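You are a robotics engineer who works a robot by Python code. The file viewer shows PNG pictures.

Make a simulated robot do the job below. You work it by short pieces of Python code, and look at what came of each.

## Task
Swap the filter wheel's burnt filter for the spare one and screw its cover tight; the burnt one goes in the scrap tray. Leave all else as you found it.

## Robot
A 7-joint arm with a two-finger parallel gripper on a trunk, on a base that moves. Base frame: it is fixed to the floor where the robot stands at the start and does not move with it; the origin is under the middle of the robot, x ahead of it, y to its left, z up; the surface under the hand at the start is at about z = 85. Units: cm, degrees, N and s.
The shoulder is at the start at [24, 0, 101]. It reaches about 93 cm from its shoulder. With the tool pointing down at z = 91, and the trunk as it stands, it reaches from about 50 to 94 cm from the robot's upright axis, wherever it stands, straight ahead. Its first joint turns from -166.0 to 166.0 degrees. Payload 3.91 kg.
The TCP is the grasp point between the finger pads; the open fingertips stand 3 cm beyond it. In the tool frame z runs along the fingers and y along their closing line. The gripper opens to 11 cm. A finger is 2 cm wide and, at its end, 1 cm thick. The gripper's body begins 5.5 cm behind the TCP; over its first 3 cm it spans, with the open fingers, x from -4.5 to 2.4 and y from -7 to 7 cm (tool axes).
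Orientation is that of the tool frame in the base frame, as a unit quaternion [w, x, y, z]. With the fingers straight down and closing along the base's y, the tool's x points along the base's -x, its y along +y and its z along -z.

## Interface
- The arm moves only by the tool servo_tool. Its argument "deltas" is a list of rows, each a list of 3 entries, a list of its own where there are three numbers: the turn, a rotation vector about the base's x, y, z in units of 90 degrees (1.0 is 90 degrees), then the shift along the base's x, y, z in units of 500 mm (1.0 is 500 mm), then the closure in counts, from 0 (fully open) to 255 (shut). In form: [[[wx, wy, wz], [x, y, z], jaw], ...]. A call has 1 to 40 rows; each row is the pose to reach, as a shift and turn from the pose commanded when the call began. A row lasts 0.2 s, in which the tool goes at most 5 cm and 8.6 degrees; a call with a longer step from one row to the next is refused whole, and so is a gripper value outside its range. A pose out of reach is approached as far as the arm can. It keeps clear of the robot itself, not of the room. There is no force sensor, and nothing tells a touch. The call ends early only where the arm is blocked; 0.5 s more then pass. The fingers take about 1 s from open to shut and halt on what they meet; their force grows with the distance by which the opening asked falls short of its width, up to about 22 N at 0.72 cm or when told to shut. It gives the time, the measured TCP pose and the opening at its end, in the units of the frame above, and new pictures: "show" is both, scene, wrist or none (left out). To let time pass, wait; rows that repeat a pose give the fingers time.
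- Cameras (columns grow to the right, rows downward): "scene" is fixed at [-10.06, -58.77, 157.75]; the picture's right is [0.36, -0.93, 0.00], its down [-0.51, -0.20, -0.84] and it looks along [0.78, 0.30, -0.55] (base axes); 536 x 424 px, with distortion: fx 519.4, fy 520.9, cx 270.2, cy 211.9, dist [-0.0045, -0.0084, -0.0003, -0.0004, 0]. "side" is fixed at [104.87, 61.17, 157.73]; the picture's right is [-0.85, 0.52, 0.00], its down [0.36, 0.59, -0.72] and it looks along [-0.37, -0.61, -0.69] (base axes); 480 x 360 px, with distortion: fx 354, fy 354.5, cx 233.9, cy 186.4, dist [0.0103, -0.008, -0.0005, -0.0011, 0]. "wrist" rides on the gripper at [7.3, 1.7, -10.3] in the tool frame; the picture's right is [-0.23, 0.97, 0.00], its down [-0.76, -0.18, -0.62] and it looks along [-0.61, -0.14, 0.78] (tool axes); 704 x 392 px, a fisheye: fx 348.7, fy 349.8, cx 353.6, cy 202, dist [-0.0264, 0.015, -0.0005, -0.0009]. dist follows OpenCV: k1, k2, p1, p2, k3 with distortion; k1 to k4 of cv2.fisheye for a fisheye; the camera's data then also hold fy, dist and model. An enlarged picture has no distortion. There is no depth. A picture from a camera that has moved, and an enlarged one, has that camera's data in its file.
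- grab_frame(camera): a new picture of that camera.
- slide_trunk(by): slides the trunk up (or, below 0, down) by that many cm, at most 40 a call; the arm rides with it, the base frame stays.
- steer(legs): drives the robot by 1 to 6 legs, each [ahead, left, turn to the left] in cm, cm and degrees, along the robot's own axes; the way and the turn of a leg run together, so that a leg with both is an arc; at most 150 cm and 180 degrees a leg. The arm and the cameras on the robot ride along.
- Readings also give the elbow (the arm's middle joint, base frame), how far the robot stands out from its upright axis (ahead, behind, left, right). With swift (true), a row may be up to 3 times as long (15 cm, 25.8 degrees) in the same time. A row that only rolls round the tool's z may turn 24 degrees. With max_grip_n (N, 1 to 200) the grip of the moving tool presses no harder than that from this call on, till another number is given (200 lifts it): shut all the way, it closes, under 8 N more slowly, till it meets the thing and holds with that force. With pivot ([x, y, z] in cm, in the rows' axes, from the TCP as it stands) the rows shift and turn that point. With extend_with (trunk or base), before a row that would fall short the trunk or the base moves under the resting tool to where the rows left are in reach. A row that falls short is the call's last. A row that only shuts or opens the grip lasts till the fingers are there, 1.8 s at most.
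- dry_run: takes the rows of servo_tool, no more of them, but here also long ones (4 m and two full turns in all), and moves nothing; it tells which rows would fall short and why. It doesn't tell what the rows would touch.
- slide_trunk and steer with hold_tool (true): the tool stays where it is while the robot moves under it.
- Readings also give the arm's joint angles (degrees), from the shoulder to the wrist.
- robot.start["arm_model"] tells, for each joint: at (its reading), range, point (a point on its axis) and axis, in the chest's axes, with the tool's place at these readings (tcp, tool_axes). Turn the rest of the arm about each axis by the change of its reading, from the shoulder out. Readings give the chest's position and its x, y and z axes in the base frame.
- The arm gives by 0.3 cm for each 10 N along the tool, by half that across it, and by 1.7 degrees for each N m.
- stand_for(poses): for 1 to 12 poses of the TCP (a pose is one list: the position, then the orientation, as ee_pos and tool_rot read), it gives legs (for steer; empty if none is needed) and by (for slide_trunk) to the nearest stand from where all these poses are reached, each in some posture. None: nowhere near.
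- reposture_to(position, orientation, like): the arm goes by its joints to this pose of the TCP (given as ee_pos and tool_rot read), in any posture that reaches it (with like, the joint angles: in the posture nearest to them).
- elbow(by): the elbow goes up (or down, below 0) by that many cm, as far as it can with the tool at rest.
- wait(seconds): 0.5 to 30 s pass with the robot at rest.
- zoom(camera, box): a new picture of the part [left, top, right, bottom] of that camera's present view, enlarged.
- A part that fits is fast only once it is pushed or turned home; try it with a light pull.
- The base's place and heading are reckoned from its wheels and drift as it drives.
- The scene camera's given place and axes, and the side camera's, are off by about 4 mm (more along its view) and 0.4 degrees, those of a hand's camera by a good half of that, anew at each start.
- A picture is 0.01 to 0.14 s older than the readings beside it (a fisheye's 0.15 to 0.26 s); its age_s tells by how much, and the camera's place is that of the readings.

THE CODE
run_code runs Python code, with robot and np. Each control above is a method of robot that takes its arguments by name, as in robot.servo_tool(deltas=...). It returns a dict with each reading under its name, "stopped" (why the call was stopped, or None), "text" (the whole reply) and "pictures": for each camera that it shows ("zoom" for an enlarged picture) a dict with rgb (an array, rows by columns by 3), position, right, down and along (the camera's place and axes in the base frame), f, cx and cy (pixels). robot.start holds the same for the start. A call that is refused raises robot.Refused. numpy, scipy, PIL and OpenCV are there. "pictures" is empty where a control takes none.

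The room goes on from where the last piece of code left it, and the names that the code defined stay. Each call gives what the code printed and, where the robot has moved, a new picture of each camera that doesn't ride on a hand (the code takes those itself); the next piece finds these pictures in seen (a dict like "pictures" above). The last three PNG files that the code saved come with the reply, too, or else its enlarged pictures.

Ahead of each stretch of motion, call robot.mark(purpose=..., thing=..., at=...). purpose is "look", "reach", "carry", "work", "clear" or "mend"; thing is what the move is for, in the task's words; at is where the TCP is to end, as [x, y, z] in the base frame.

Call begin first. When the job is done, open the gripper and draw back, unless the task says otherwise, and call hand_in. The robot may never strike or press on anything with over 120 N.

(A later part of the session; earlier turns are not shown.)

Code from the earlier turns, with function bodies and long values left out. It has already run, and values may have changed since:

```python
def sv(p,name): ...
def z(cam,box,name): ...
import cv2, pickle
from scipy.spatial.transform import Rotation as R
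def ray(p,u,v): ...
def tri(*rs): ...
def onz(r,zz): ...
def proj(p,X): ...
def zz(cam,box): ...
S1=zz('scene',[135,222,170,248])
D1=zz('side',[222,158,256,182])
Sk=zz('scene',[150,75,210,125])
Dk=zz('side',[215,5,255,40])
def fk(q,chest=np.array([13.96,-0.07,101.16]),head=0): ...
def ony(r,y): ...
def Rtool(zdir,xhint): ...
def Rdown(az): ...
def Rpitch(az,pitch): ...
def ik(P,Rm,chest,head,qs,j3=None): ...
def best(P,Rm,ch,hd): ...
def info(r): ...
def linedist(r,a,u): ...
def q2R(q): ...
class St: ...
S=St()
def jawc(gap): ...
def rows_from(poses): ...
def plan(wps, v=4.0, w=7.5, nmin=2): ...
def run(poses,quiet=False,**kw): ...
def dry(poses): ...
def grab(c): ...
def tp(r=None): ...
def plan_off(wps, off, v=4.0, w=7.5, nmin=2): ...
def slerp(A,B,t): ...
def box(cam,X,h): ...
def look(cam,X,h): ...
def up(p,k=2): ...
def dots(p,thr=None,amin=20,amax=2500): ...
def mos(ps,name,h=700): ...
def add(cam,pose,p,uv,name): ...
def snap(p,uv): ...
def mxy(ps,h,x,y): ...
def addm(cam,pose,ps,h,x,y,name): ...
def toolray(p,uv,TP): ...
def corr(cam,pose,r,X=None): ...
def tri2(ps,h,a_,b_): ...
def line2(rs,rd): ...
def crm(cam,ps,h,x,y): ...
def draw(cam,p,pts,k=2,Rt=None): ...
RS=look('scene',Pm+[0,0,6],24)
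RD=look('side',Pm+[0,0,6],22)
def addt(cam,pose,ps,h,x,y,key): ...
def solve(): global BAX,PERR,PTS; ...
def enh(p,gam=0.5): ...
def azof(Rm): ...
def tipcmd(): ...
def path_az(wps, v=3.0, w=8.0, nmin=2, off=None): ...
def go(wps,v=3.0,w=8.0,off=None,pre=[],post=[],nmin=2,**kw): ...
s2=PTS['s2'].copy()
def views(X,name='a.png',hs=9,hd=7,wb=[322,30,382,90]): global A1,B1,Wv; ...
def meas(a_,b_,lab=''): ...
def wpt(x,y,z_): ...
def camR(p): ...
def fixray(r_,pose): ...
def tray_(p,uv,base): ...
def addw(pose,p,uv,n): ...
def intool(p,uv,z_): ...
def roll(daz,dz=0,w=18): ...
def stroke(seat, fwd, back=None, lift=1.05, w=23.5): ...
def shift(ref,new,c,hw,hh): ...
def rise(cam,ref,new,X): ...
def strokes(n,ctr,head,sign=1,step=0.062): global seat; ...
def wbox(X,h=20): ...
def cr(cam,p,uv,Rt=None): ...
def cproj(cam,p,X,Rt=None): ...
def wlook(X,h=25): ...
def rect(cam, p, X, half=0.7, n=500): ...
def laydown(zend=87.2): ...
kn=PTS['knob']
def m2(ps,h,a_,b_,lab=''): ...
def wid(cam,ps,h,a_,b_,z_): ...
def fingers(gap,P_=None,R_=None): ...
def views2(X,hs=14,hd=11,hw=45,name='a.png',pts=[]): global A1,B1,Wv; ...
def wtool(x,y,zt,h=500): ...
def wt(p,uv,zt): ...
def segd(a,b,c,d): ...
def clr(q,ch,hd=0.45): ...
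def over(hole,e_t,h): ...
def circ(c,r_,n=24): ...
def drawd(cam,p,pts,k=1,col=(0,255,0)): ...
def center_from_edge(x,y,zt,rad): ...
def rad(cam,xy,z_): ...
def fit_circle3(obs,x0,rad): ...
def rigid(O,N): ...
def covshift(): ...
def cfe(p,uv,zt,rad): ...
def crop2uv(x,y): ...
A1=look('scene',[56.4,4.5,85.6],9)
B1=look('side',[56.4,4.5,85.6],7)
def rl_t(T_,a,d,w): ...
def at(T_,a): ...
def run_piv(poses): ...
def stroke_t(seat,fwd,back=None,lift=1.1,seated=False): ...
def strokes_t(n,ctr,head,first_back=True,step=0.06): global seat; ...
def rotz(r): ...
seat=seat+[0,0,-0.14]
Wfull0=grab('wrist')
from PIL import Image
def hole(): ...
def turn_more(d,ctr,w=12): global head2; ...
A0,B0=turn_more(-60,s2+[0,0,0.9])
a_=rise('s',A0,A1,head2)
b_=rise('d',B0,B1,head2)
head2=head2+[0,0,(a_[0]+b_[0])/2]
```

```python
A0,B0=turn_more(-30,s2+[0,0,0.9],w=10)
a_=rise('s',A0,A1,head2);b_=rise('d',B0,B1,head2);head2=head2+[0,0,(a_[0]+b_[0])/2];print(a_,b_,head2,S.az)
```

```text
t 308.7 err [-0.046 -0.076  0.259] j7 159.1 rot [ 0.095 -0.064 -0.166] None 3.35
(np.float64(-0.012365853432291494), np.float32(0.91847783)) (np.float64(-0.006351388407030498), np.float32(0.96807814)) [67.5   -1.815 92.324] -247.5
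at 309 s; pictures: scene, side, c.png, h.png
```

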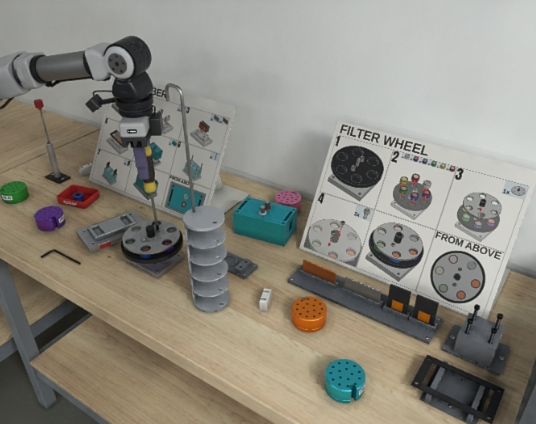

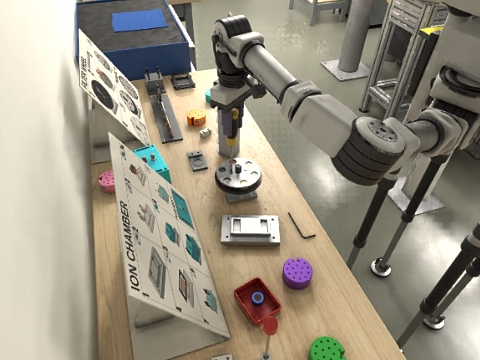

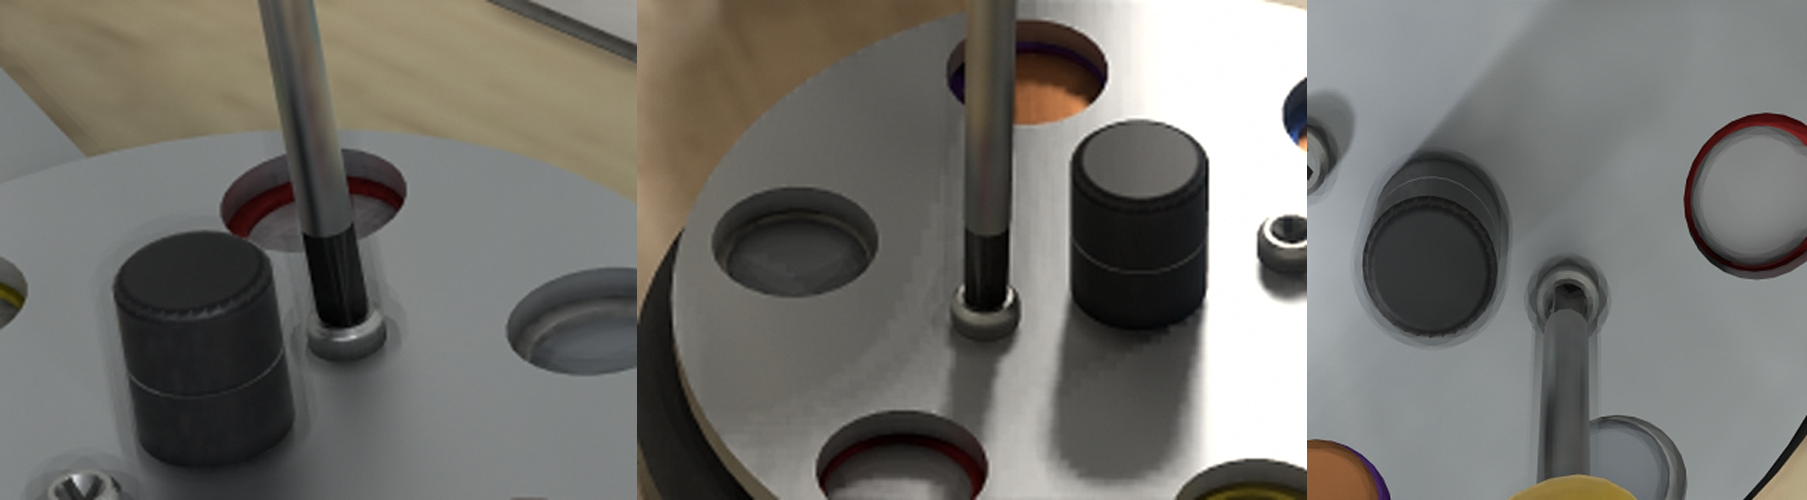

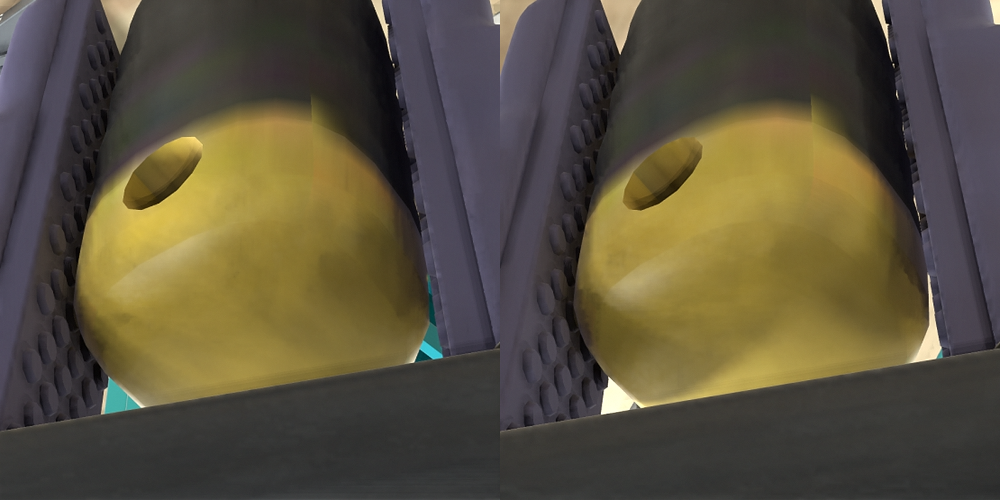

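```python
A0,B0=A1,B1;H0=hole()
seat=seat+[0,0,-0.06]
T0,a=tipcmd(),S.az;top=seat+[0,0,1.25]
pl=[at(T0+[0,0,0.6],a),at(top,a)]+rl_t(top,a,186,18);a+=186
pl+=[at(seat+[0,0,0.7],a),at(seat+[0,0,0.2],a),at(seat,a)]+rl_t(seat,a,-60,12);a-=60;pl+=[pl[-1]]
r=run(pl,quiet=True);S.az=a
print('t',r['time_s'],'err',np.array(r['ee_pos'])-S.P,'j7',r['joint angles'][6],'rot',rotz(r),r['stopped'],r['finger_gap'])
views(s2+[0,0,0.9],'c.png');mos([H0,hole()],'h.png',500)
a_=rise('s',A0,A1,head2);b_=rise('d',B0,B1,head2);head2=head2+[0,0,(a_[0]+b_[0])/2];print(a_,b_,head2,S.az)
```

```text
t 313.6 err [-0.095 -0.013  0.509] j7 33.9 rot [ 0.112 -0.2   -0.09 ] None 3.35
(np.float64(-0.007507185212683278), np.float32(0.8798652)) (np.float64(-0.01814389892136249), np.float32(0.9381595)) [67.5   -1.815 92.311] -121.5
at 314 s; pictures: scene, side, c.png, h.png
```

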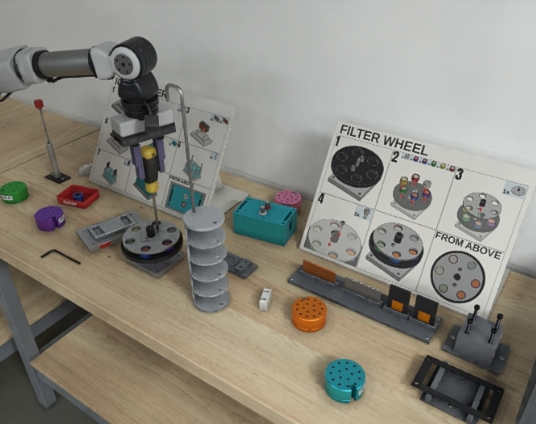

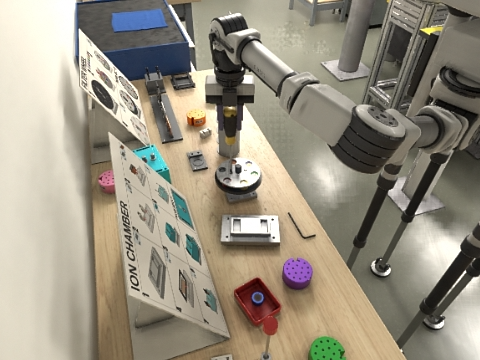

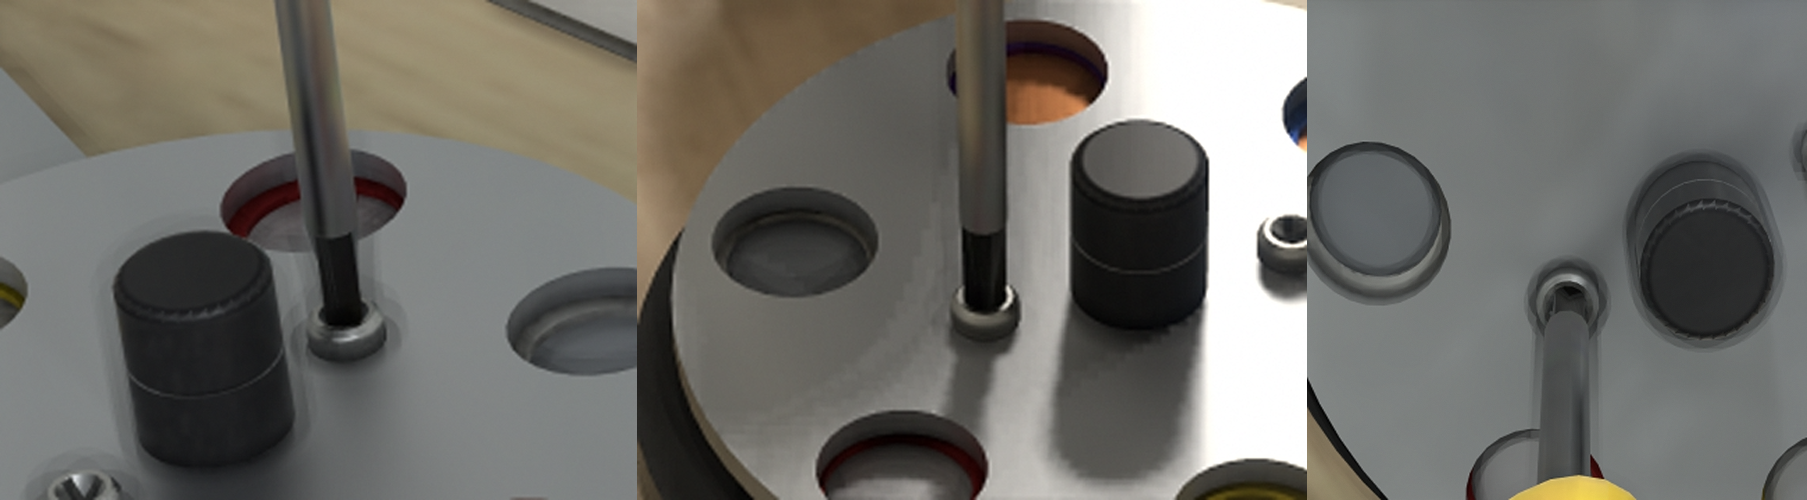

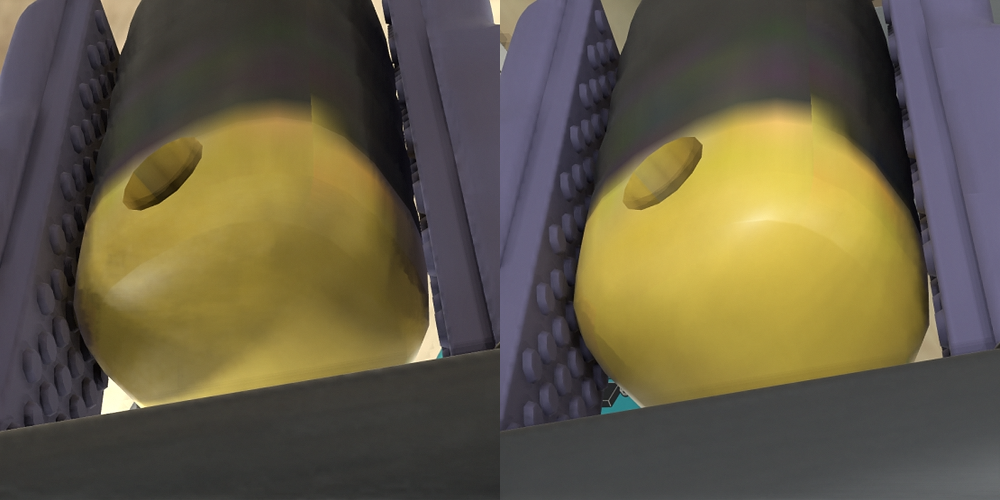

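```python
A0,B0=turn_more(-45,s2+[0,0,0.9],w=12)
a_=rise('s',A0,A1,head2);b_=rise('d',B0,B1,head2);head2=head2+[0,0,(a_[0]+b_[0])/2];print(a_,b_,head2,S.az)
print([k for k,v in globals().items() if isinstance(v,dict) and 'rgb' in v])
```

```text
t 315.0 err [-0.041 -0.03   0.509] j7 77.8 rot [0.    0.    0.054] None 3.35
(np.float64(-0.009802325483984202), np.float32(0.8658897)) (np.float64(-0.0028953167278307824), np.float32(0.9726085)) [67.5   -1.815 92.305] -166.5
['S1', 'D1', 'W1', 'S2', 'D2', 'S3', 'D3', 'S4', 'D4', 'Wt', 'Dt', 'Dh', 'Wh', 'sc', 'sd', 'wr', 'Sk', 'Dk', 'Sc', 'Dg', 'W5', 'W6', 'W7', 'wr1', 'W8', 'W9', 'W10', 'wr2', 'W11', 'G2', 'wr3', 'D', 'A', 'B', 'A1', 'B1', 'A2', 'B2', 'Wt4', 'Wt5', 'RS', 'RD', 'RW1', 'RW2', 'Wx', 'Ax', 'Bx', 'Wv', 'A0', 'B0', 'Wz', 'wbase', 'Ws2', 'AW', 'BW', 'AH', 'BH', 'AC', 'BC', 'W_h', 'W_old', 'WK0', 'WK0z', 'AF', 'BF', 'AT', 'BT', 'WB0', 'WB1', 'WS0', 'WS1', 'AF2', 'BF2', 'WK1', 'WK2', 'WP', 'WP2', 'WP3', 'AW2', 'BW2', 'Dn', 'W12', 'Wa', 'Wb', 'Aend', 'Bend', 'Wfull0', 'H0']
at 315 s; pictures: scene, side, c.png, h.png
```

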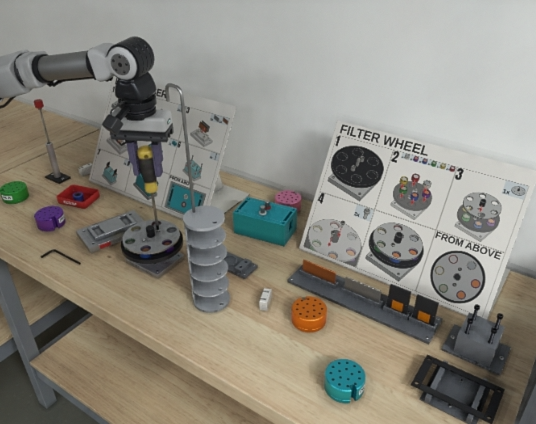

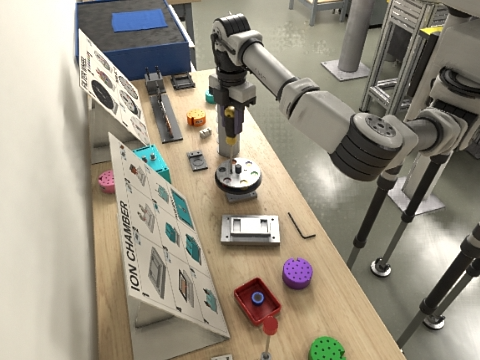

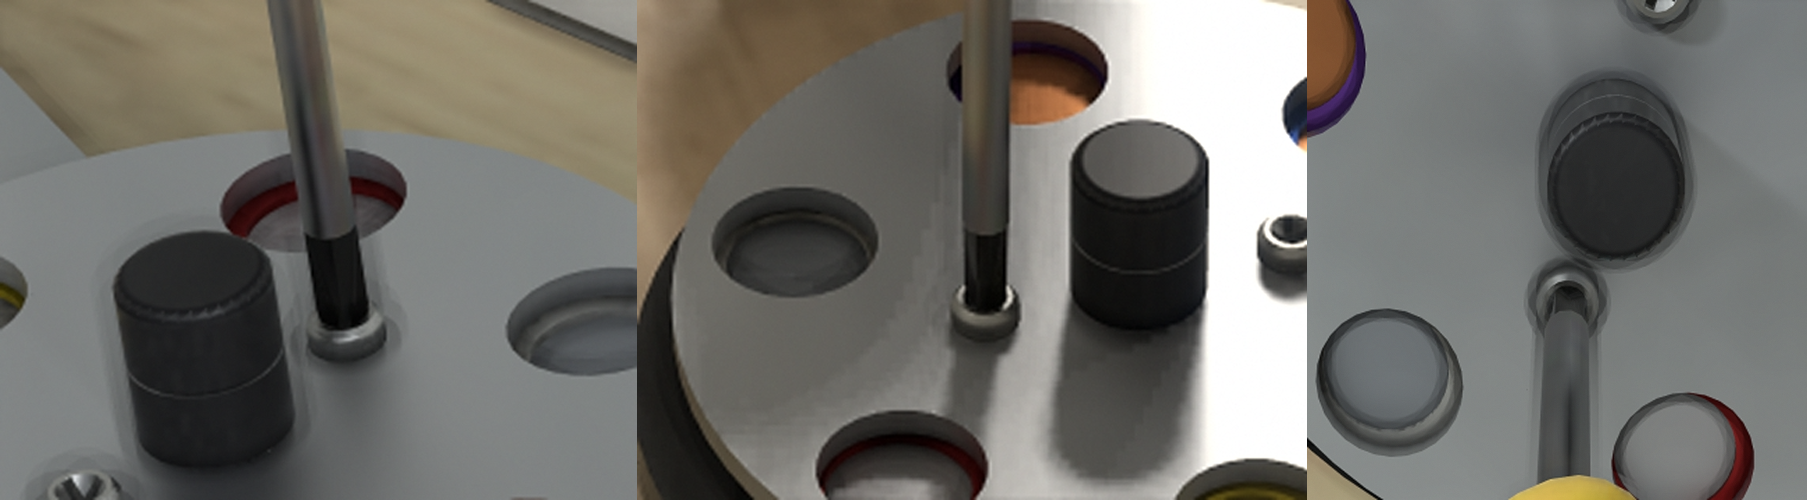

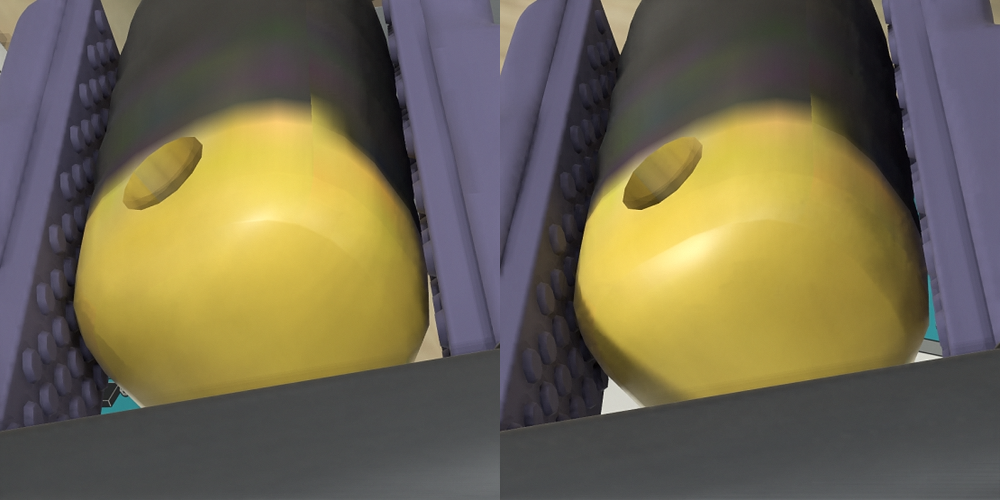

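```python
for k in ['RS','RD','Sk','Dk','Sc','Dg','S1','D1','S2','D2','S3','D3','S4','D4','A','B','A2','B2','Ax','Bx','AW','BW']:
    p=globals()[k];print(k,p['rgb'].shape,np.round(p['position'],1),round(p['f'],0),p.get('time_s'),[kk for kk in p if kk not in('rgb','position','right','down','along','f','cx','cy')])
mos([RS,RD,Sk,Dk],'r.png',450)
```

```text
RS (421, 536, 3) [-10.1 -58.8 157.8] 4565.0 None ['age_s']
RD (358, 480, 3) [104.9  61.2 157.7] 2879.0 None ['age_s']
Sk (421, 536, 3) [-10.1 -58.8 157.8] 4387.0 None ['age_s']
Dk (358, 480, 3) [104.9  61.2 157.7] 3649.0 None ['age_s']
Sc (421, 536, 3) [-10.1 -58.8 157.8] 1251.0 None ['age_s']
Dg (358, 480, 3) [104.9  61.2 157.7] 1021.0 None ['age_s']
S1 (421, 536, 3) [-10.1 -58.8 157.8] 7951.0 None ['age_s']
D1 (358, 480, 3) [104.9  61.2 157.7] 4995.0 None ['age_s']
S2 (421, 536, 3) [-10.1 -58.8 157.8] 2739.0 None ['age_s']
D2 (358, 480, 3) [104.9  61.2 157.7] 3184.0 None ['age_s']
S3 (421, 536, 3) [-10.1 -58.8 157.8] 2087.0 None ['age_s']
D3 (358, 480, 3) [104.9  61.2 157.7] 2316.0 None ['age_s']
S4 (421, 536, 3) [-10.1 -58.8 157.8] 3966.0 None ['age_s']
D4 (358, 480, 3) [104.9  61.2 157.7] 2540.0 None ['age_s']
A (421, 536, 3) [-10.1 -58.8 157.8] 1992.0 None ['age_s']
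B (358, 480, 3) [104.9  61.2 157.7] 1587.0 None ['age_s']
A2 (421, 536, 3) [-10.1 -58.8 157.8] 3654.0 None ['age_s']
B2 (358, 480, 3) [104.9  61.2 157.7] 2646.0 None ['age_s']
Ax (421, 536, 3) [-10.1 -58.8 157.8] 8216.0 None ['age_s']
Bx (358, 480, 3) [104.9  61.2 157.7] 5435.0 None ['age_s']
AW (421, 536, 3) [-10.1 -58.8 157.8] 3424.0 None ['age_s']
BW (358, 480, 3) [104.9  61.2 157.7] 2264.0 None ['age_s']
at 315 s; pictures: none, as the robot has not moved
```

```python
def resamp(src,dst):
    # src zoom picture redrawn in the view of dst (same camera place)
    K=lambda p:np.array([[p['f'],0,p['cx']],[0,p['f'],p['cy']],[0,0,1]])
    Rm=lambda p:np.array([p['right'],p['down'],p['along']])
    H=K(dst)@Rm(dst)@Rm(src).T@np.linalg.inv(K(src))
    out=dict(dst);out['rgb']=cv2.warpPerspective(src['rgb'],H,dst['rgb'].shape[1::-1],flags=cv2.INTER_CUBIC);return out
mos([resamp(S1,A1),resamp(D1,B1),resamp(RD,B1)],'cmp1.png',450)
mos([A1,B1,resamp(Dk,B1)],'cmp2.png',450)
```

```text
at 315 s; pictures: cmp1.png, cmp2.png
```

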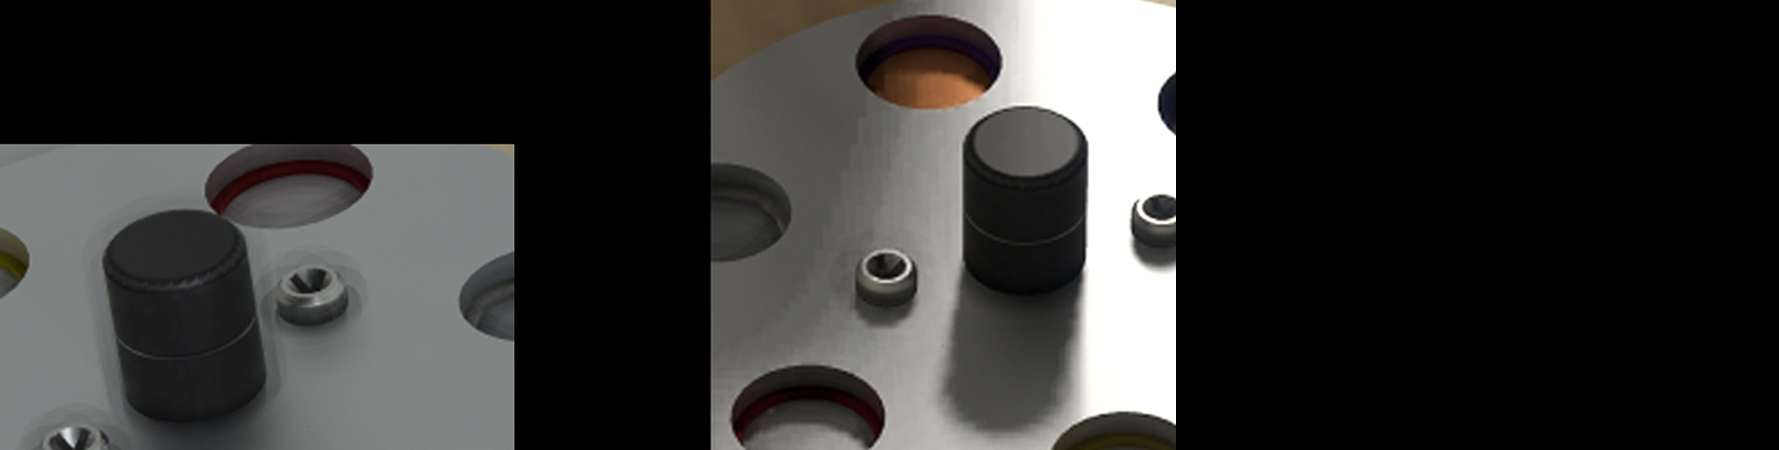

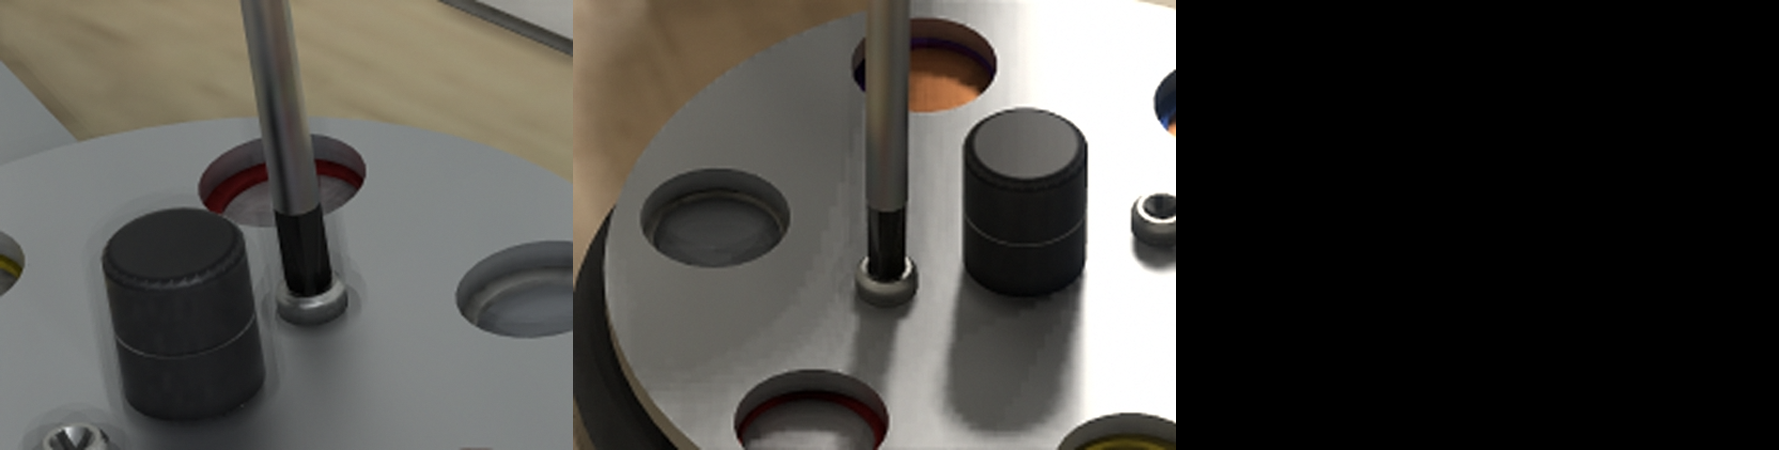

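```python
def rise_low(cam,ref,new,X):
    c=cproj(cam,ref,X);v=cproj(cam,ref,X+[0,0,1])-c;n=np.linalg.norm(v)
    d,q_=shift(ref,new,c,int(n*0.55),(-int(n*0.12),int(n*0.58)))
    return round(d@v/(v@v),4),np.round(d,2),round(float(q_),3)
O_s,O_d=resamp(S1,A1),resamp(D1,B1)
print(rise_low('s',O_s,A1,head2),rise_low('d',O_d,B1,head2))
def crop(cam,p,X,h=40,z=6):
    c=cproj(cam,p,X).astype(int);return cv2.resize(p['rgb'][c[1]-h:c[1]+h,c[0]-h:c[0]+h],None,fx=z,fy=z,interpolation=cv2.INTER_CUBIC)
mos([crop('s',O_s,head2),crop('s',A1,head2),crop('d',O_d,head2),crop('d',B1,head2)],'cmp3.png',480)
```

```text
(np.float64(-0.0505), array([-1.87,  3.36]), 0.837) (np.float64(-0.0849), array([-1.17,  3.53]), 0.789)
at 315 s; pictures: cmp3.png
```

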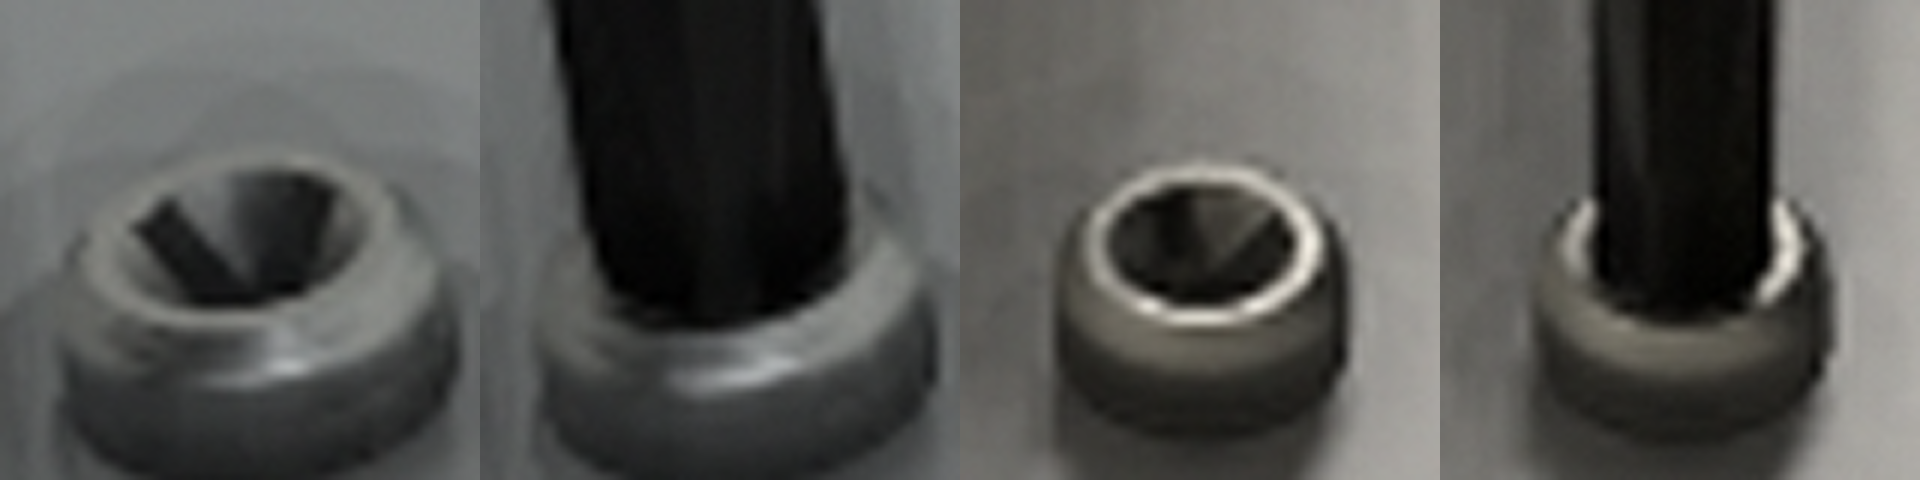

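```python
A0,B0=turn_more(-35,s2+[0,0,0.9],w=10)
a_=rise('s',A0,A1,head2);b_=rise('d',B0,B1,head2);head2=head2+[0,0,(a_[0]+b_[0])/2];print(a_,b_,head2,S.az)
print(rise_low('s',A0,A1,head2),rise_low('d',B0,B1,head2))
mos([crop('s',A0,head2),crop('s',A1,head2),crop('d',B0,head2),crop('d',B1,head2)],'cmp3.png',480)
```

```text
t 316.4 err [0.006 0.065 0.509] j7 112.6 rot [0.021 0.113 0.296] None 3.35
(np.float64(0.000648663481223874), np.float32(0.9210686)) (np.float64(0.001085576537385159), np.float32(0.9602829)) [67.5   -1.815 92.306] -201.5
(np.float64(0.0006), array([ 0.26, -0.08]), 0.982) (np.float64(0.0026), array([-0.1 , -0.11]), 0.955)
at 316 s; pictures: scene, side, c.png, h.png, cmp3.png
```

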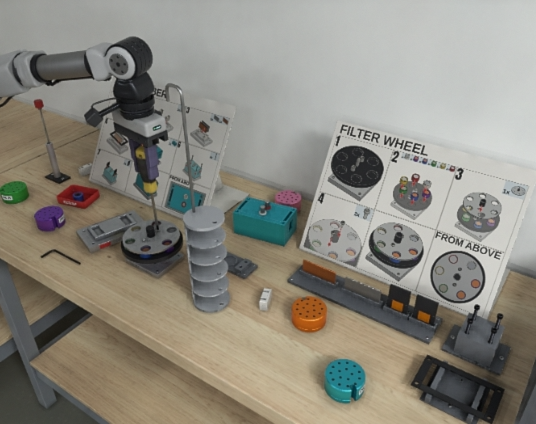

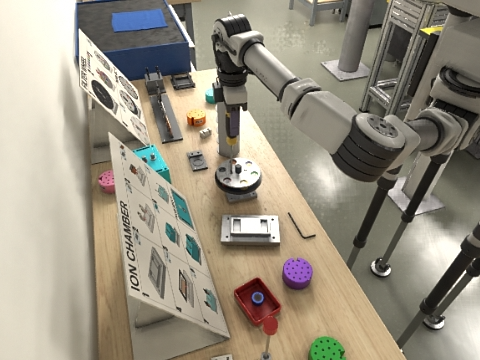

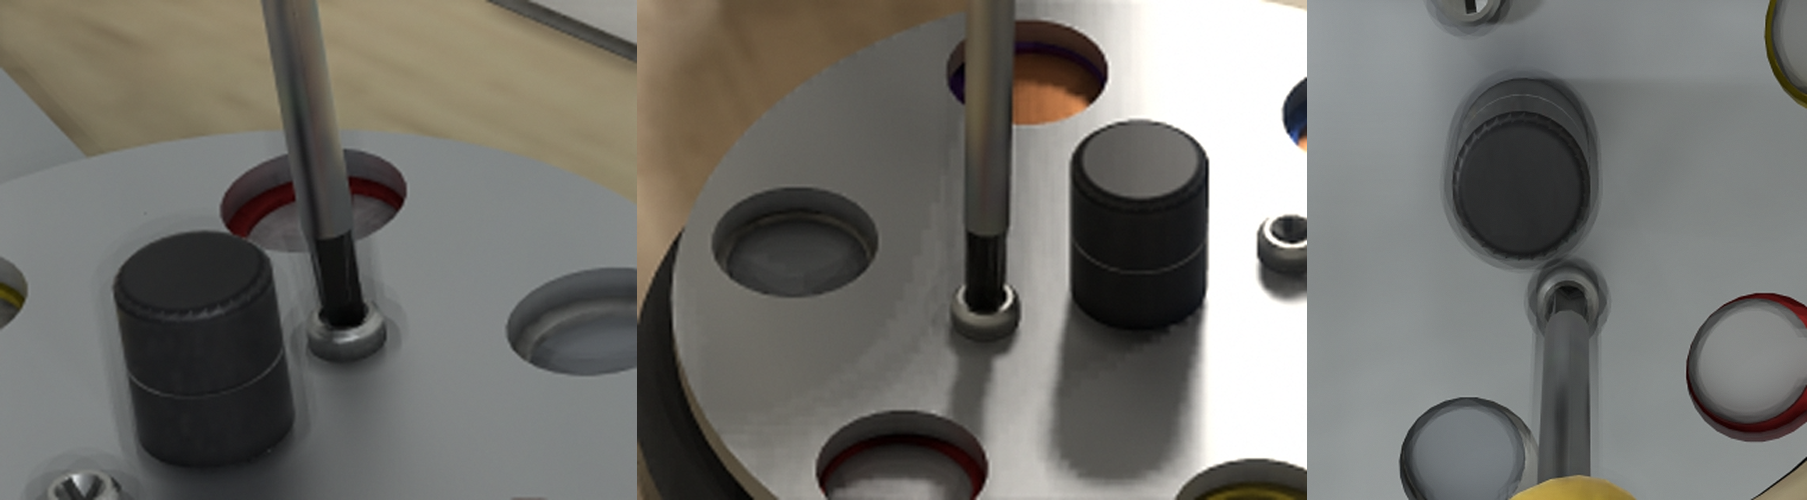

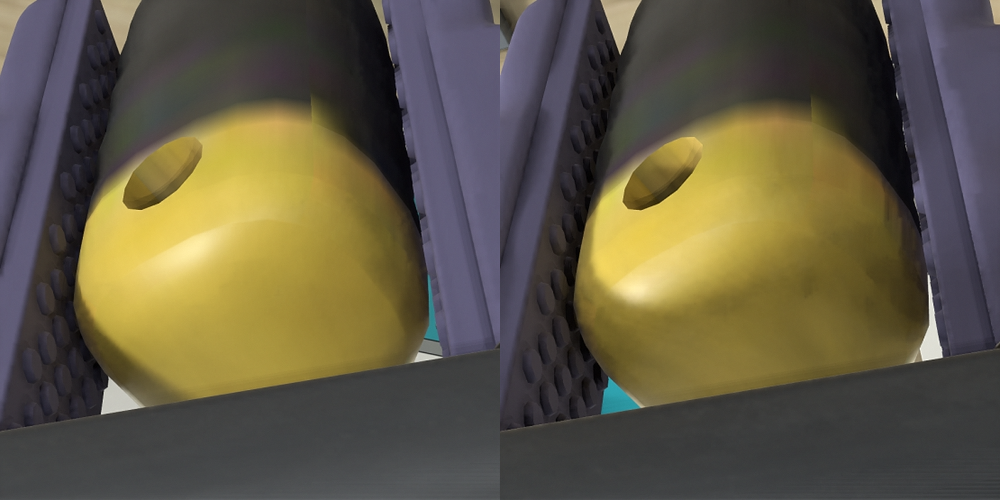

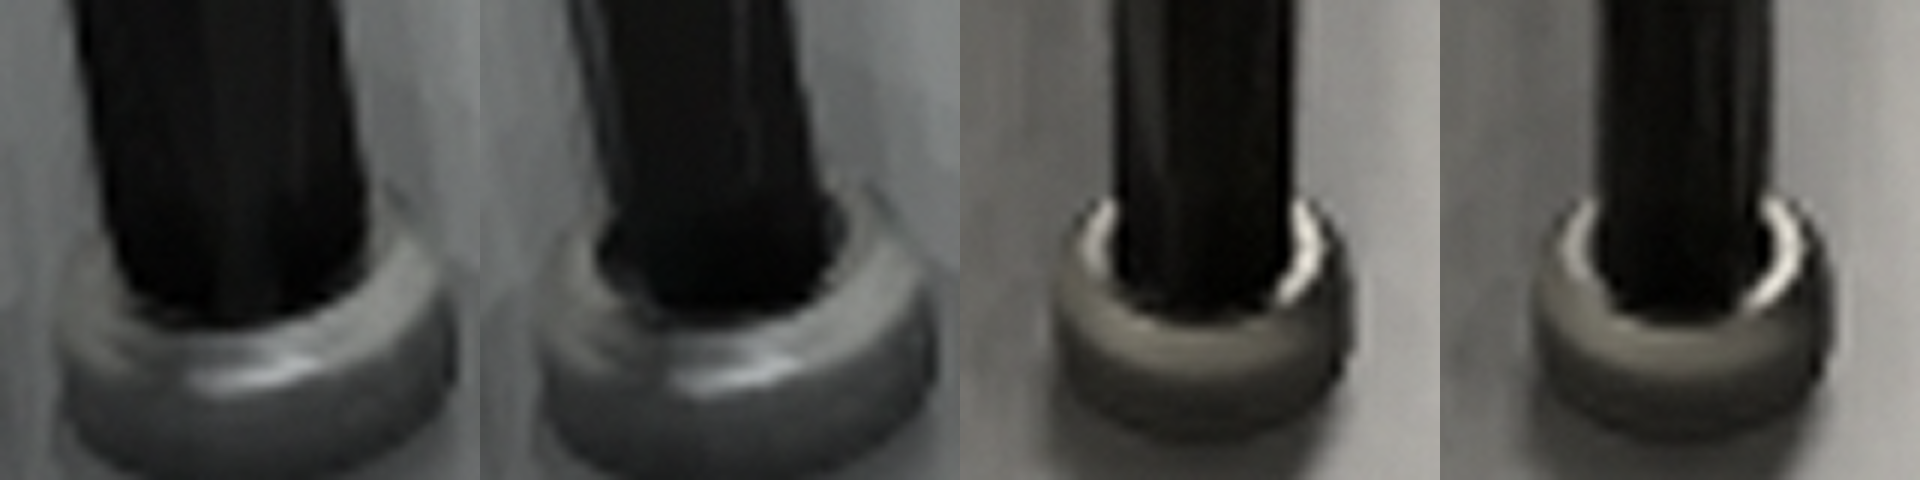

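```python
Xh=np.array([67.5,-1.815,92.31])
Wq=wlook(Xh,12)
mos([Wq,rect('w',Wq,Xh)],'q.png',600)
print(S.az,(S.az+15)%90)
```

```text
-201.5 83.5
at 316 s; pictures: q.png
```

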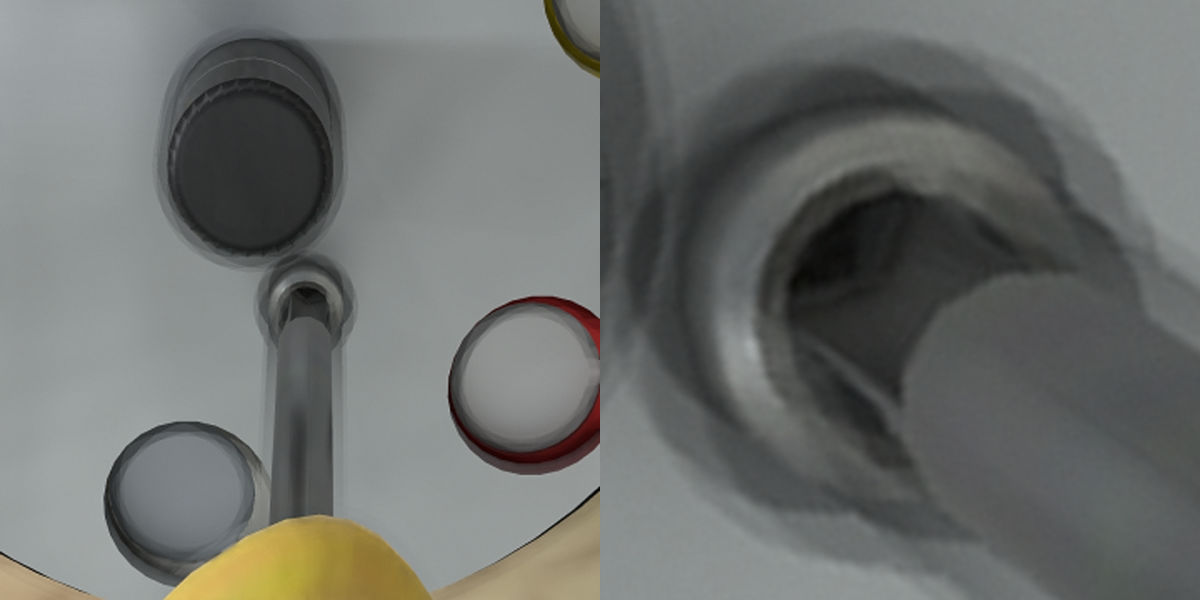

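```python
T0,a=tipcmd(),S.az;top=seat+[0,0,2.3]
pl=[at(T0+[0,0,0.7],a),at(T0+[0,0,1.6],a),at(top,a)]+rl_t(top,a,63.5,18);a+=63.5;pl+=[pl[-1]]
r=run(pl,quiet=True);S.az=a
print('t',r['time_s'],'err',np.array(r['ee_pos'])-S.P,'j7',r['joint angles'][6],'rot',rotz(r),r['stopped'],r['finger_gap'])
views(s2+[0,0,0.9],'c.png');AF1,BF1=A1,B1
Wq=wlook(Xh,12);Wfar1=Wq
mos([Wq,rect('w',Wq,Xh)],'q.png',600)
mos([crop('s',O_s,Xh),crop('s',A1,Xh),crop('d',O_d,Xh),crop('d',B1,Xh)],'cmp3.png',480)
print(rise('s',O_s,A1,Xh),rise('d',O_d,B1,Xh),rise_low('s',O_s,A1,Xh),rise_low('d',O_d,B1,Xh))
```

```text
t 318.6 err [-0.001 -0.027  0.059] j7 52.2 rot [ 0.148 -0.066 -0.164] None 3.35
(np.float64(-0.01328824113219918), np.float32(0.95992076)) (np.float64(-0.012486285202763682), np.float32(0.9423935)) (np.float64(-0.0118), array([-0.74,  0.83]), 0.975) (np.float64(-0.0144), array([-0.36,  0.6 ]), 0.943)
at 319 s; pictures: scene, side, c.png, q.png, cmp3.png
```

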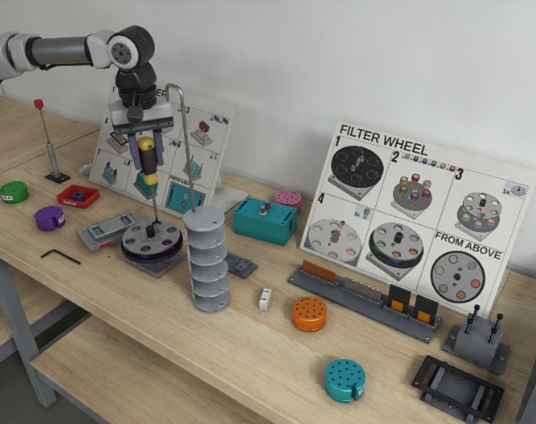

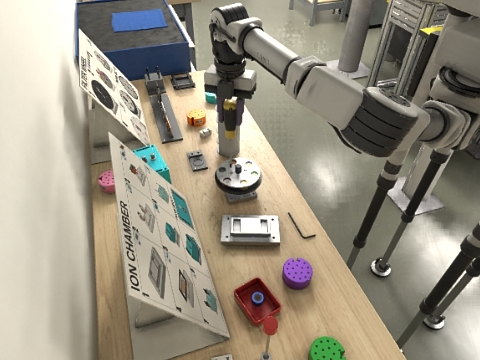

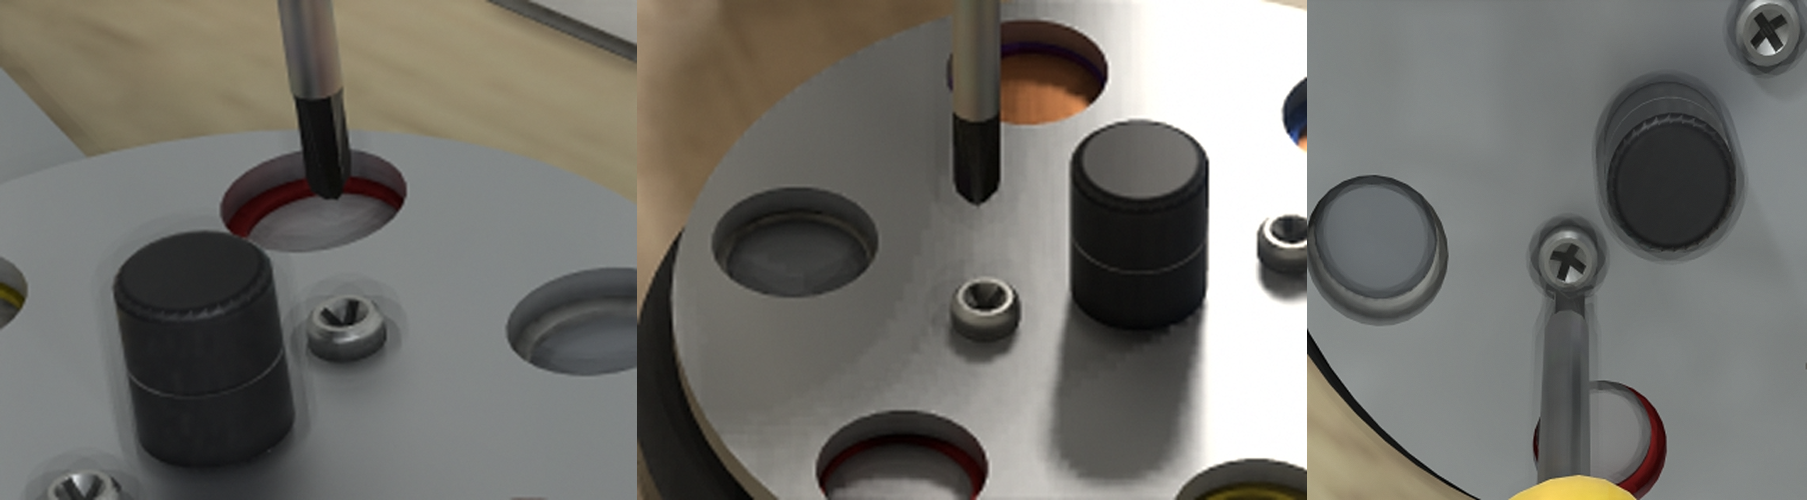

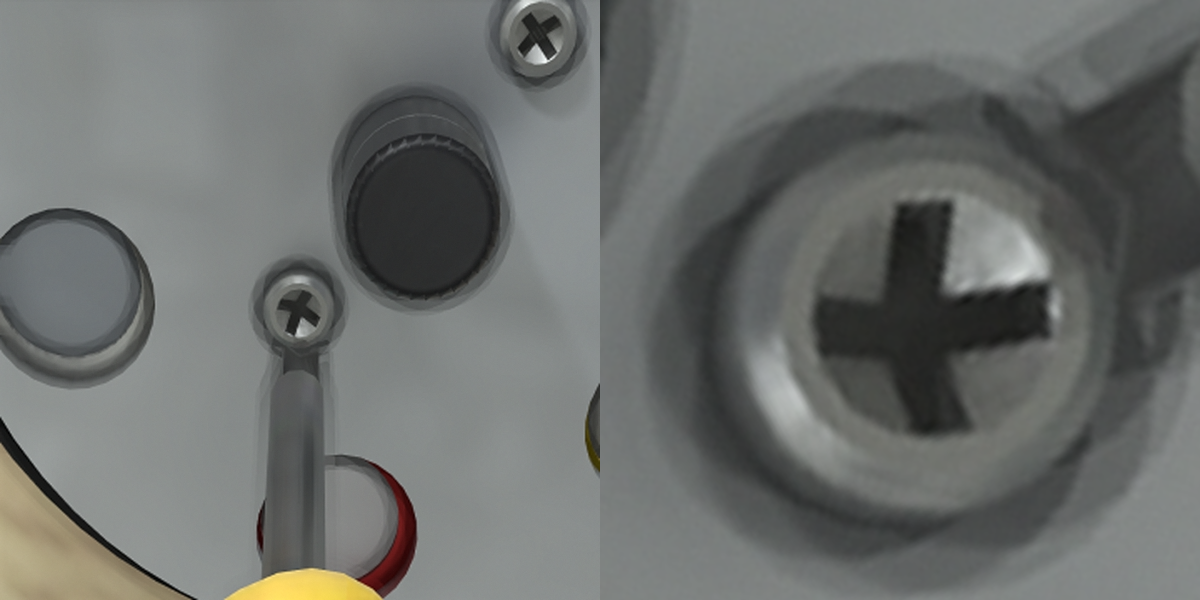

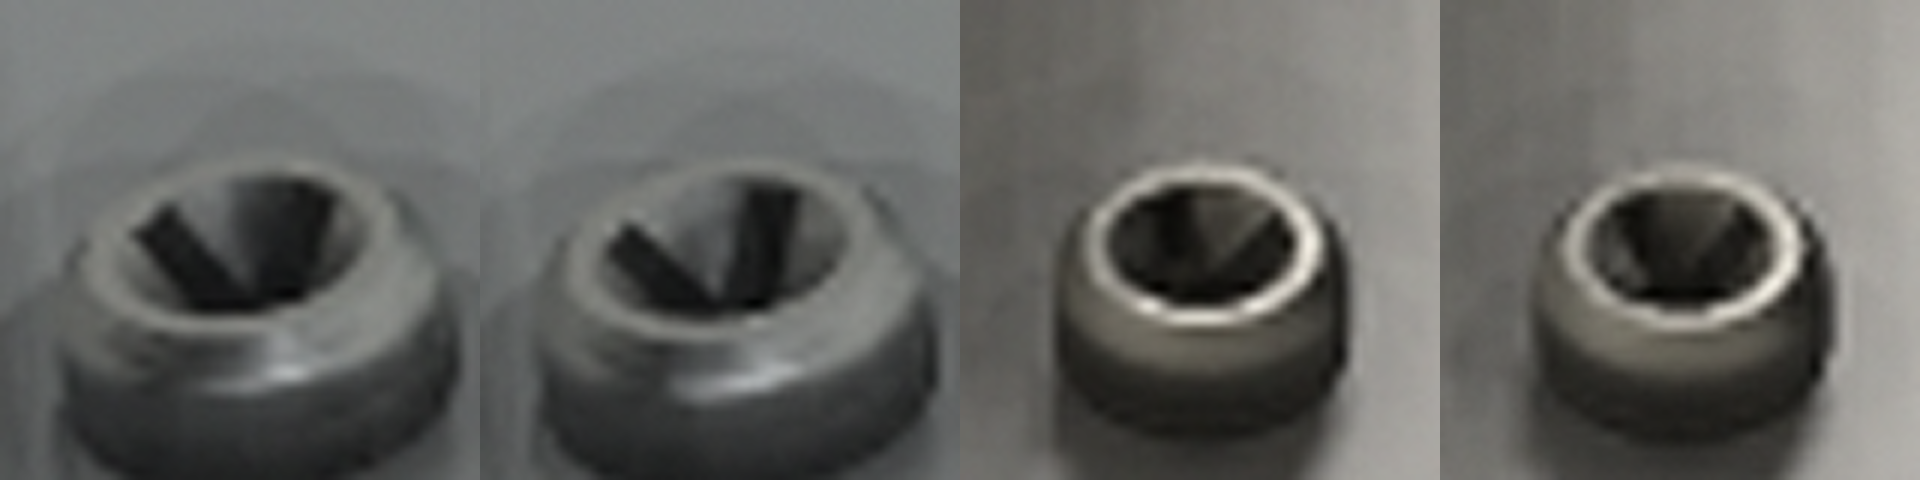

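```python
def lk(ref,new,mask):
    g0=cv2.GaussianBlur(cv2.cvtColor(ref['rgb'],cv2.COLOR_RGB2GRAY).astype(np.float32),(0,0),0.8);g1=cv2.GaussianBlur(cv2.cvtColor(new['rgb'],cv2.COLOR_RGB2GRAY).astype(np.float32),(0,0),0.8)
    from scipy.ndimage import map_coordinates
    from scipy.optimize import least_squares
    yy,xx=np.nonzero(mask)
    f=lambda p:p[2]*map_coordinates(g1,[yy+p[1],xx+p[0]],order=3,prefilter=True)+p[3]-g0[yy,xx]
    s=least_squares(f,[0,0,1,0],loss='soft_l1',f_scale=3,diff_step=None,x_scale=[1,1,0.05,5]);return s.x[:2],np.sqrt(np.mean(s.fun**2))
def hmask(cam,p,X,lo=0.28,hi=0.62,w=0.55):
    c=cproj(cam,p,X);v=cproj(cam,p,X+[0,0,1])-c;n=np.linalg.norm(v);m=np.zeros(p['rgb'].shape[:2],bool)
    m[int(c[1]+lo*n):int(c[1]+hi*n),int(c[0]-w*n):int(c[0]+w*n)]=True;return m,v
def dz(cam,ref,new,X,**k):
    m,v=hmask(cam,ref,X,**k);d,e=lk(ref,new,m);return round(float(d@v/(v@v)),4),np.round(d,2),round(float(e),1)
print('kn',kn)
K=np.array([kn[0],kn[1],94.13])
for nm,(a0,b0) in {'orig':(O_s,O_d),'az-166':(A0,B0)}.items():
    print(nm,'head',dz('s',a0,AF1,Xh,lo=0.2),dz('d',b0,BF1,Xh,lo=0.3,hi=0.8,w=0.7))
    print(nm,'knob',dz('s',a0,AF1,K,lo=-0.6,hi=1.2,w=1.0),dz('d',b0,BF1,K,lo=-1.0,hi=1.2,w=1.4))
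```

```text
kn [65.457 -1.296 94.059]
orig head (-0.0097, array([-0.04,  0.59]), 5.7) (-0.015, array([-0.01,  0.62]), 5.6)
orig knob (0.0248, array([-0.85, -1.41]), 5.6) (-0.0343, array([-0.1 ,  1.46]), 6.3)
az-166 head (0.0, array([ 0., -0.]), 20.3) (-0.0021, array([0.01, 0.09]), 21.5)
az-166 knob (0.0, array([-0., -0.]), 0.7) (-0.0009, array([0.  , 0.04]), 1.6)
at 319 s; pictures: none, as the robot has not moved
```

```python
seatF=seat+[0,0,-0.24]
T0,a=tipcmd(),S.az
pl=rl_t(T0,a,37,18);a+=37
pl+=[at(seat+[0,0,1.5],a),at(seat+[0,0,0.8],a),at(seat+[0,0,0.35],a),at(seat,a),at(seatF,a)]+rl_t(seatF,a,-36,8);a-=36;pl+=[pl[-1]]
H0=hole()
r=run(pl,quiet=True);S.az=a
print('t',r['time_s'],'err',np.array(r['ee_pos'])-S.P,'j7',r['joint angles'][6],'rot',rotz(r),r['stopped'],r['finger_gap'])
views(s2+[0,0,0.9],'c.png');mos([H0,hole()],'h.png',500)
Wq=wlook(Xh,12)
mos([Wq,rect('w',Wq,Xh)],'q.png',600)
```

```text
t 322.0 err [-0.129 -0.01   0.819] j7 49.6 rot [-0.065 -0.149  0.284] None 3.35
at 322 s; pictures: scene, side, c.png, h.png, q.png
```

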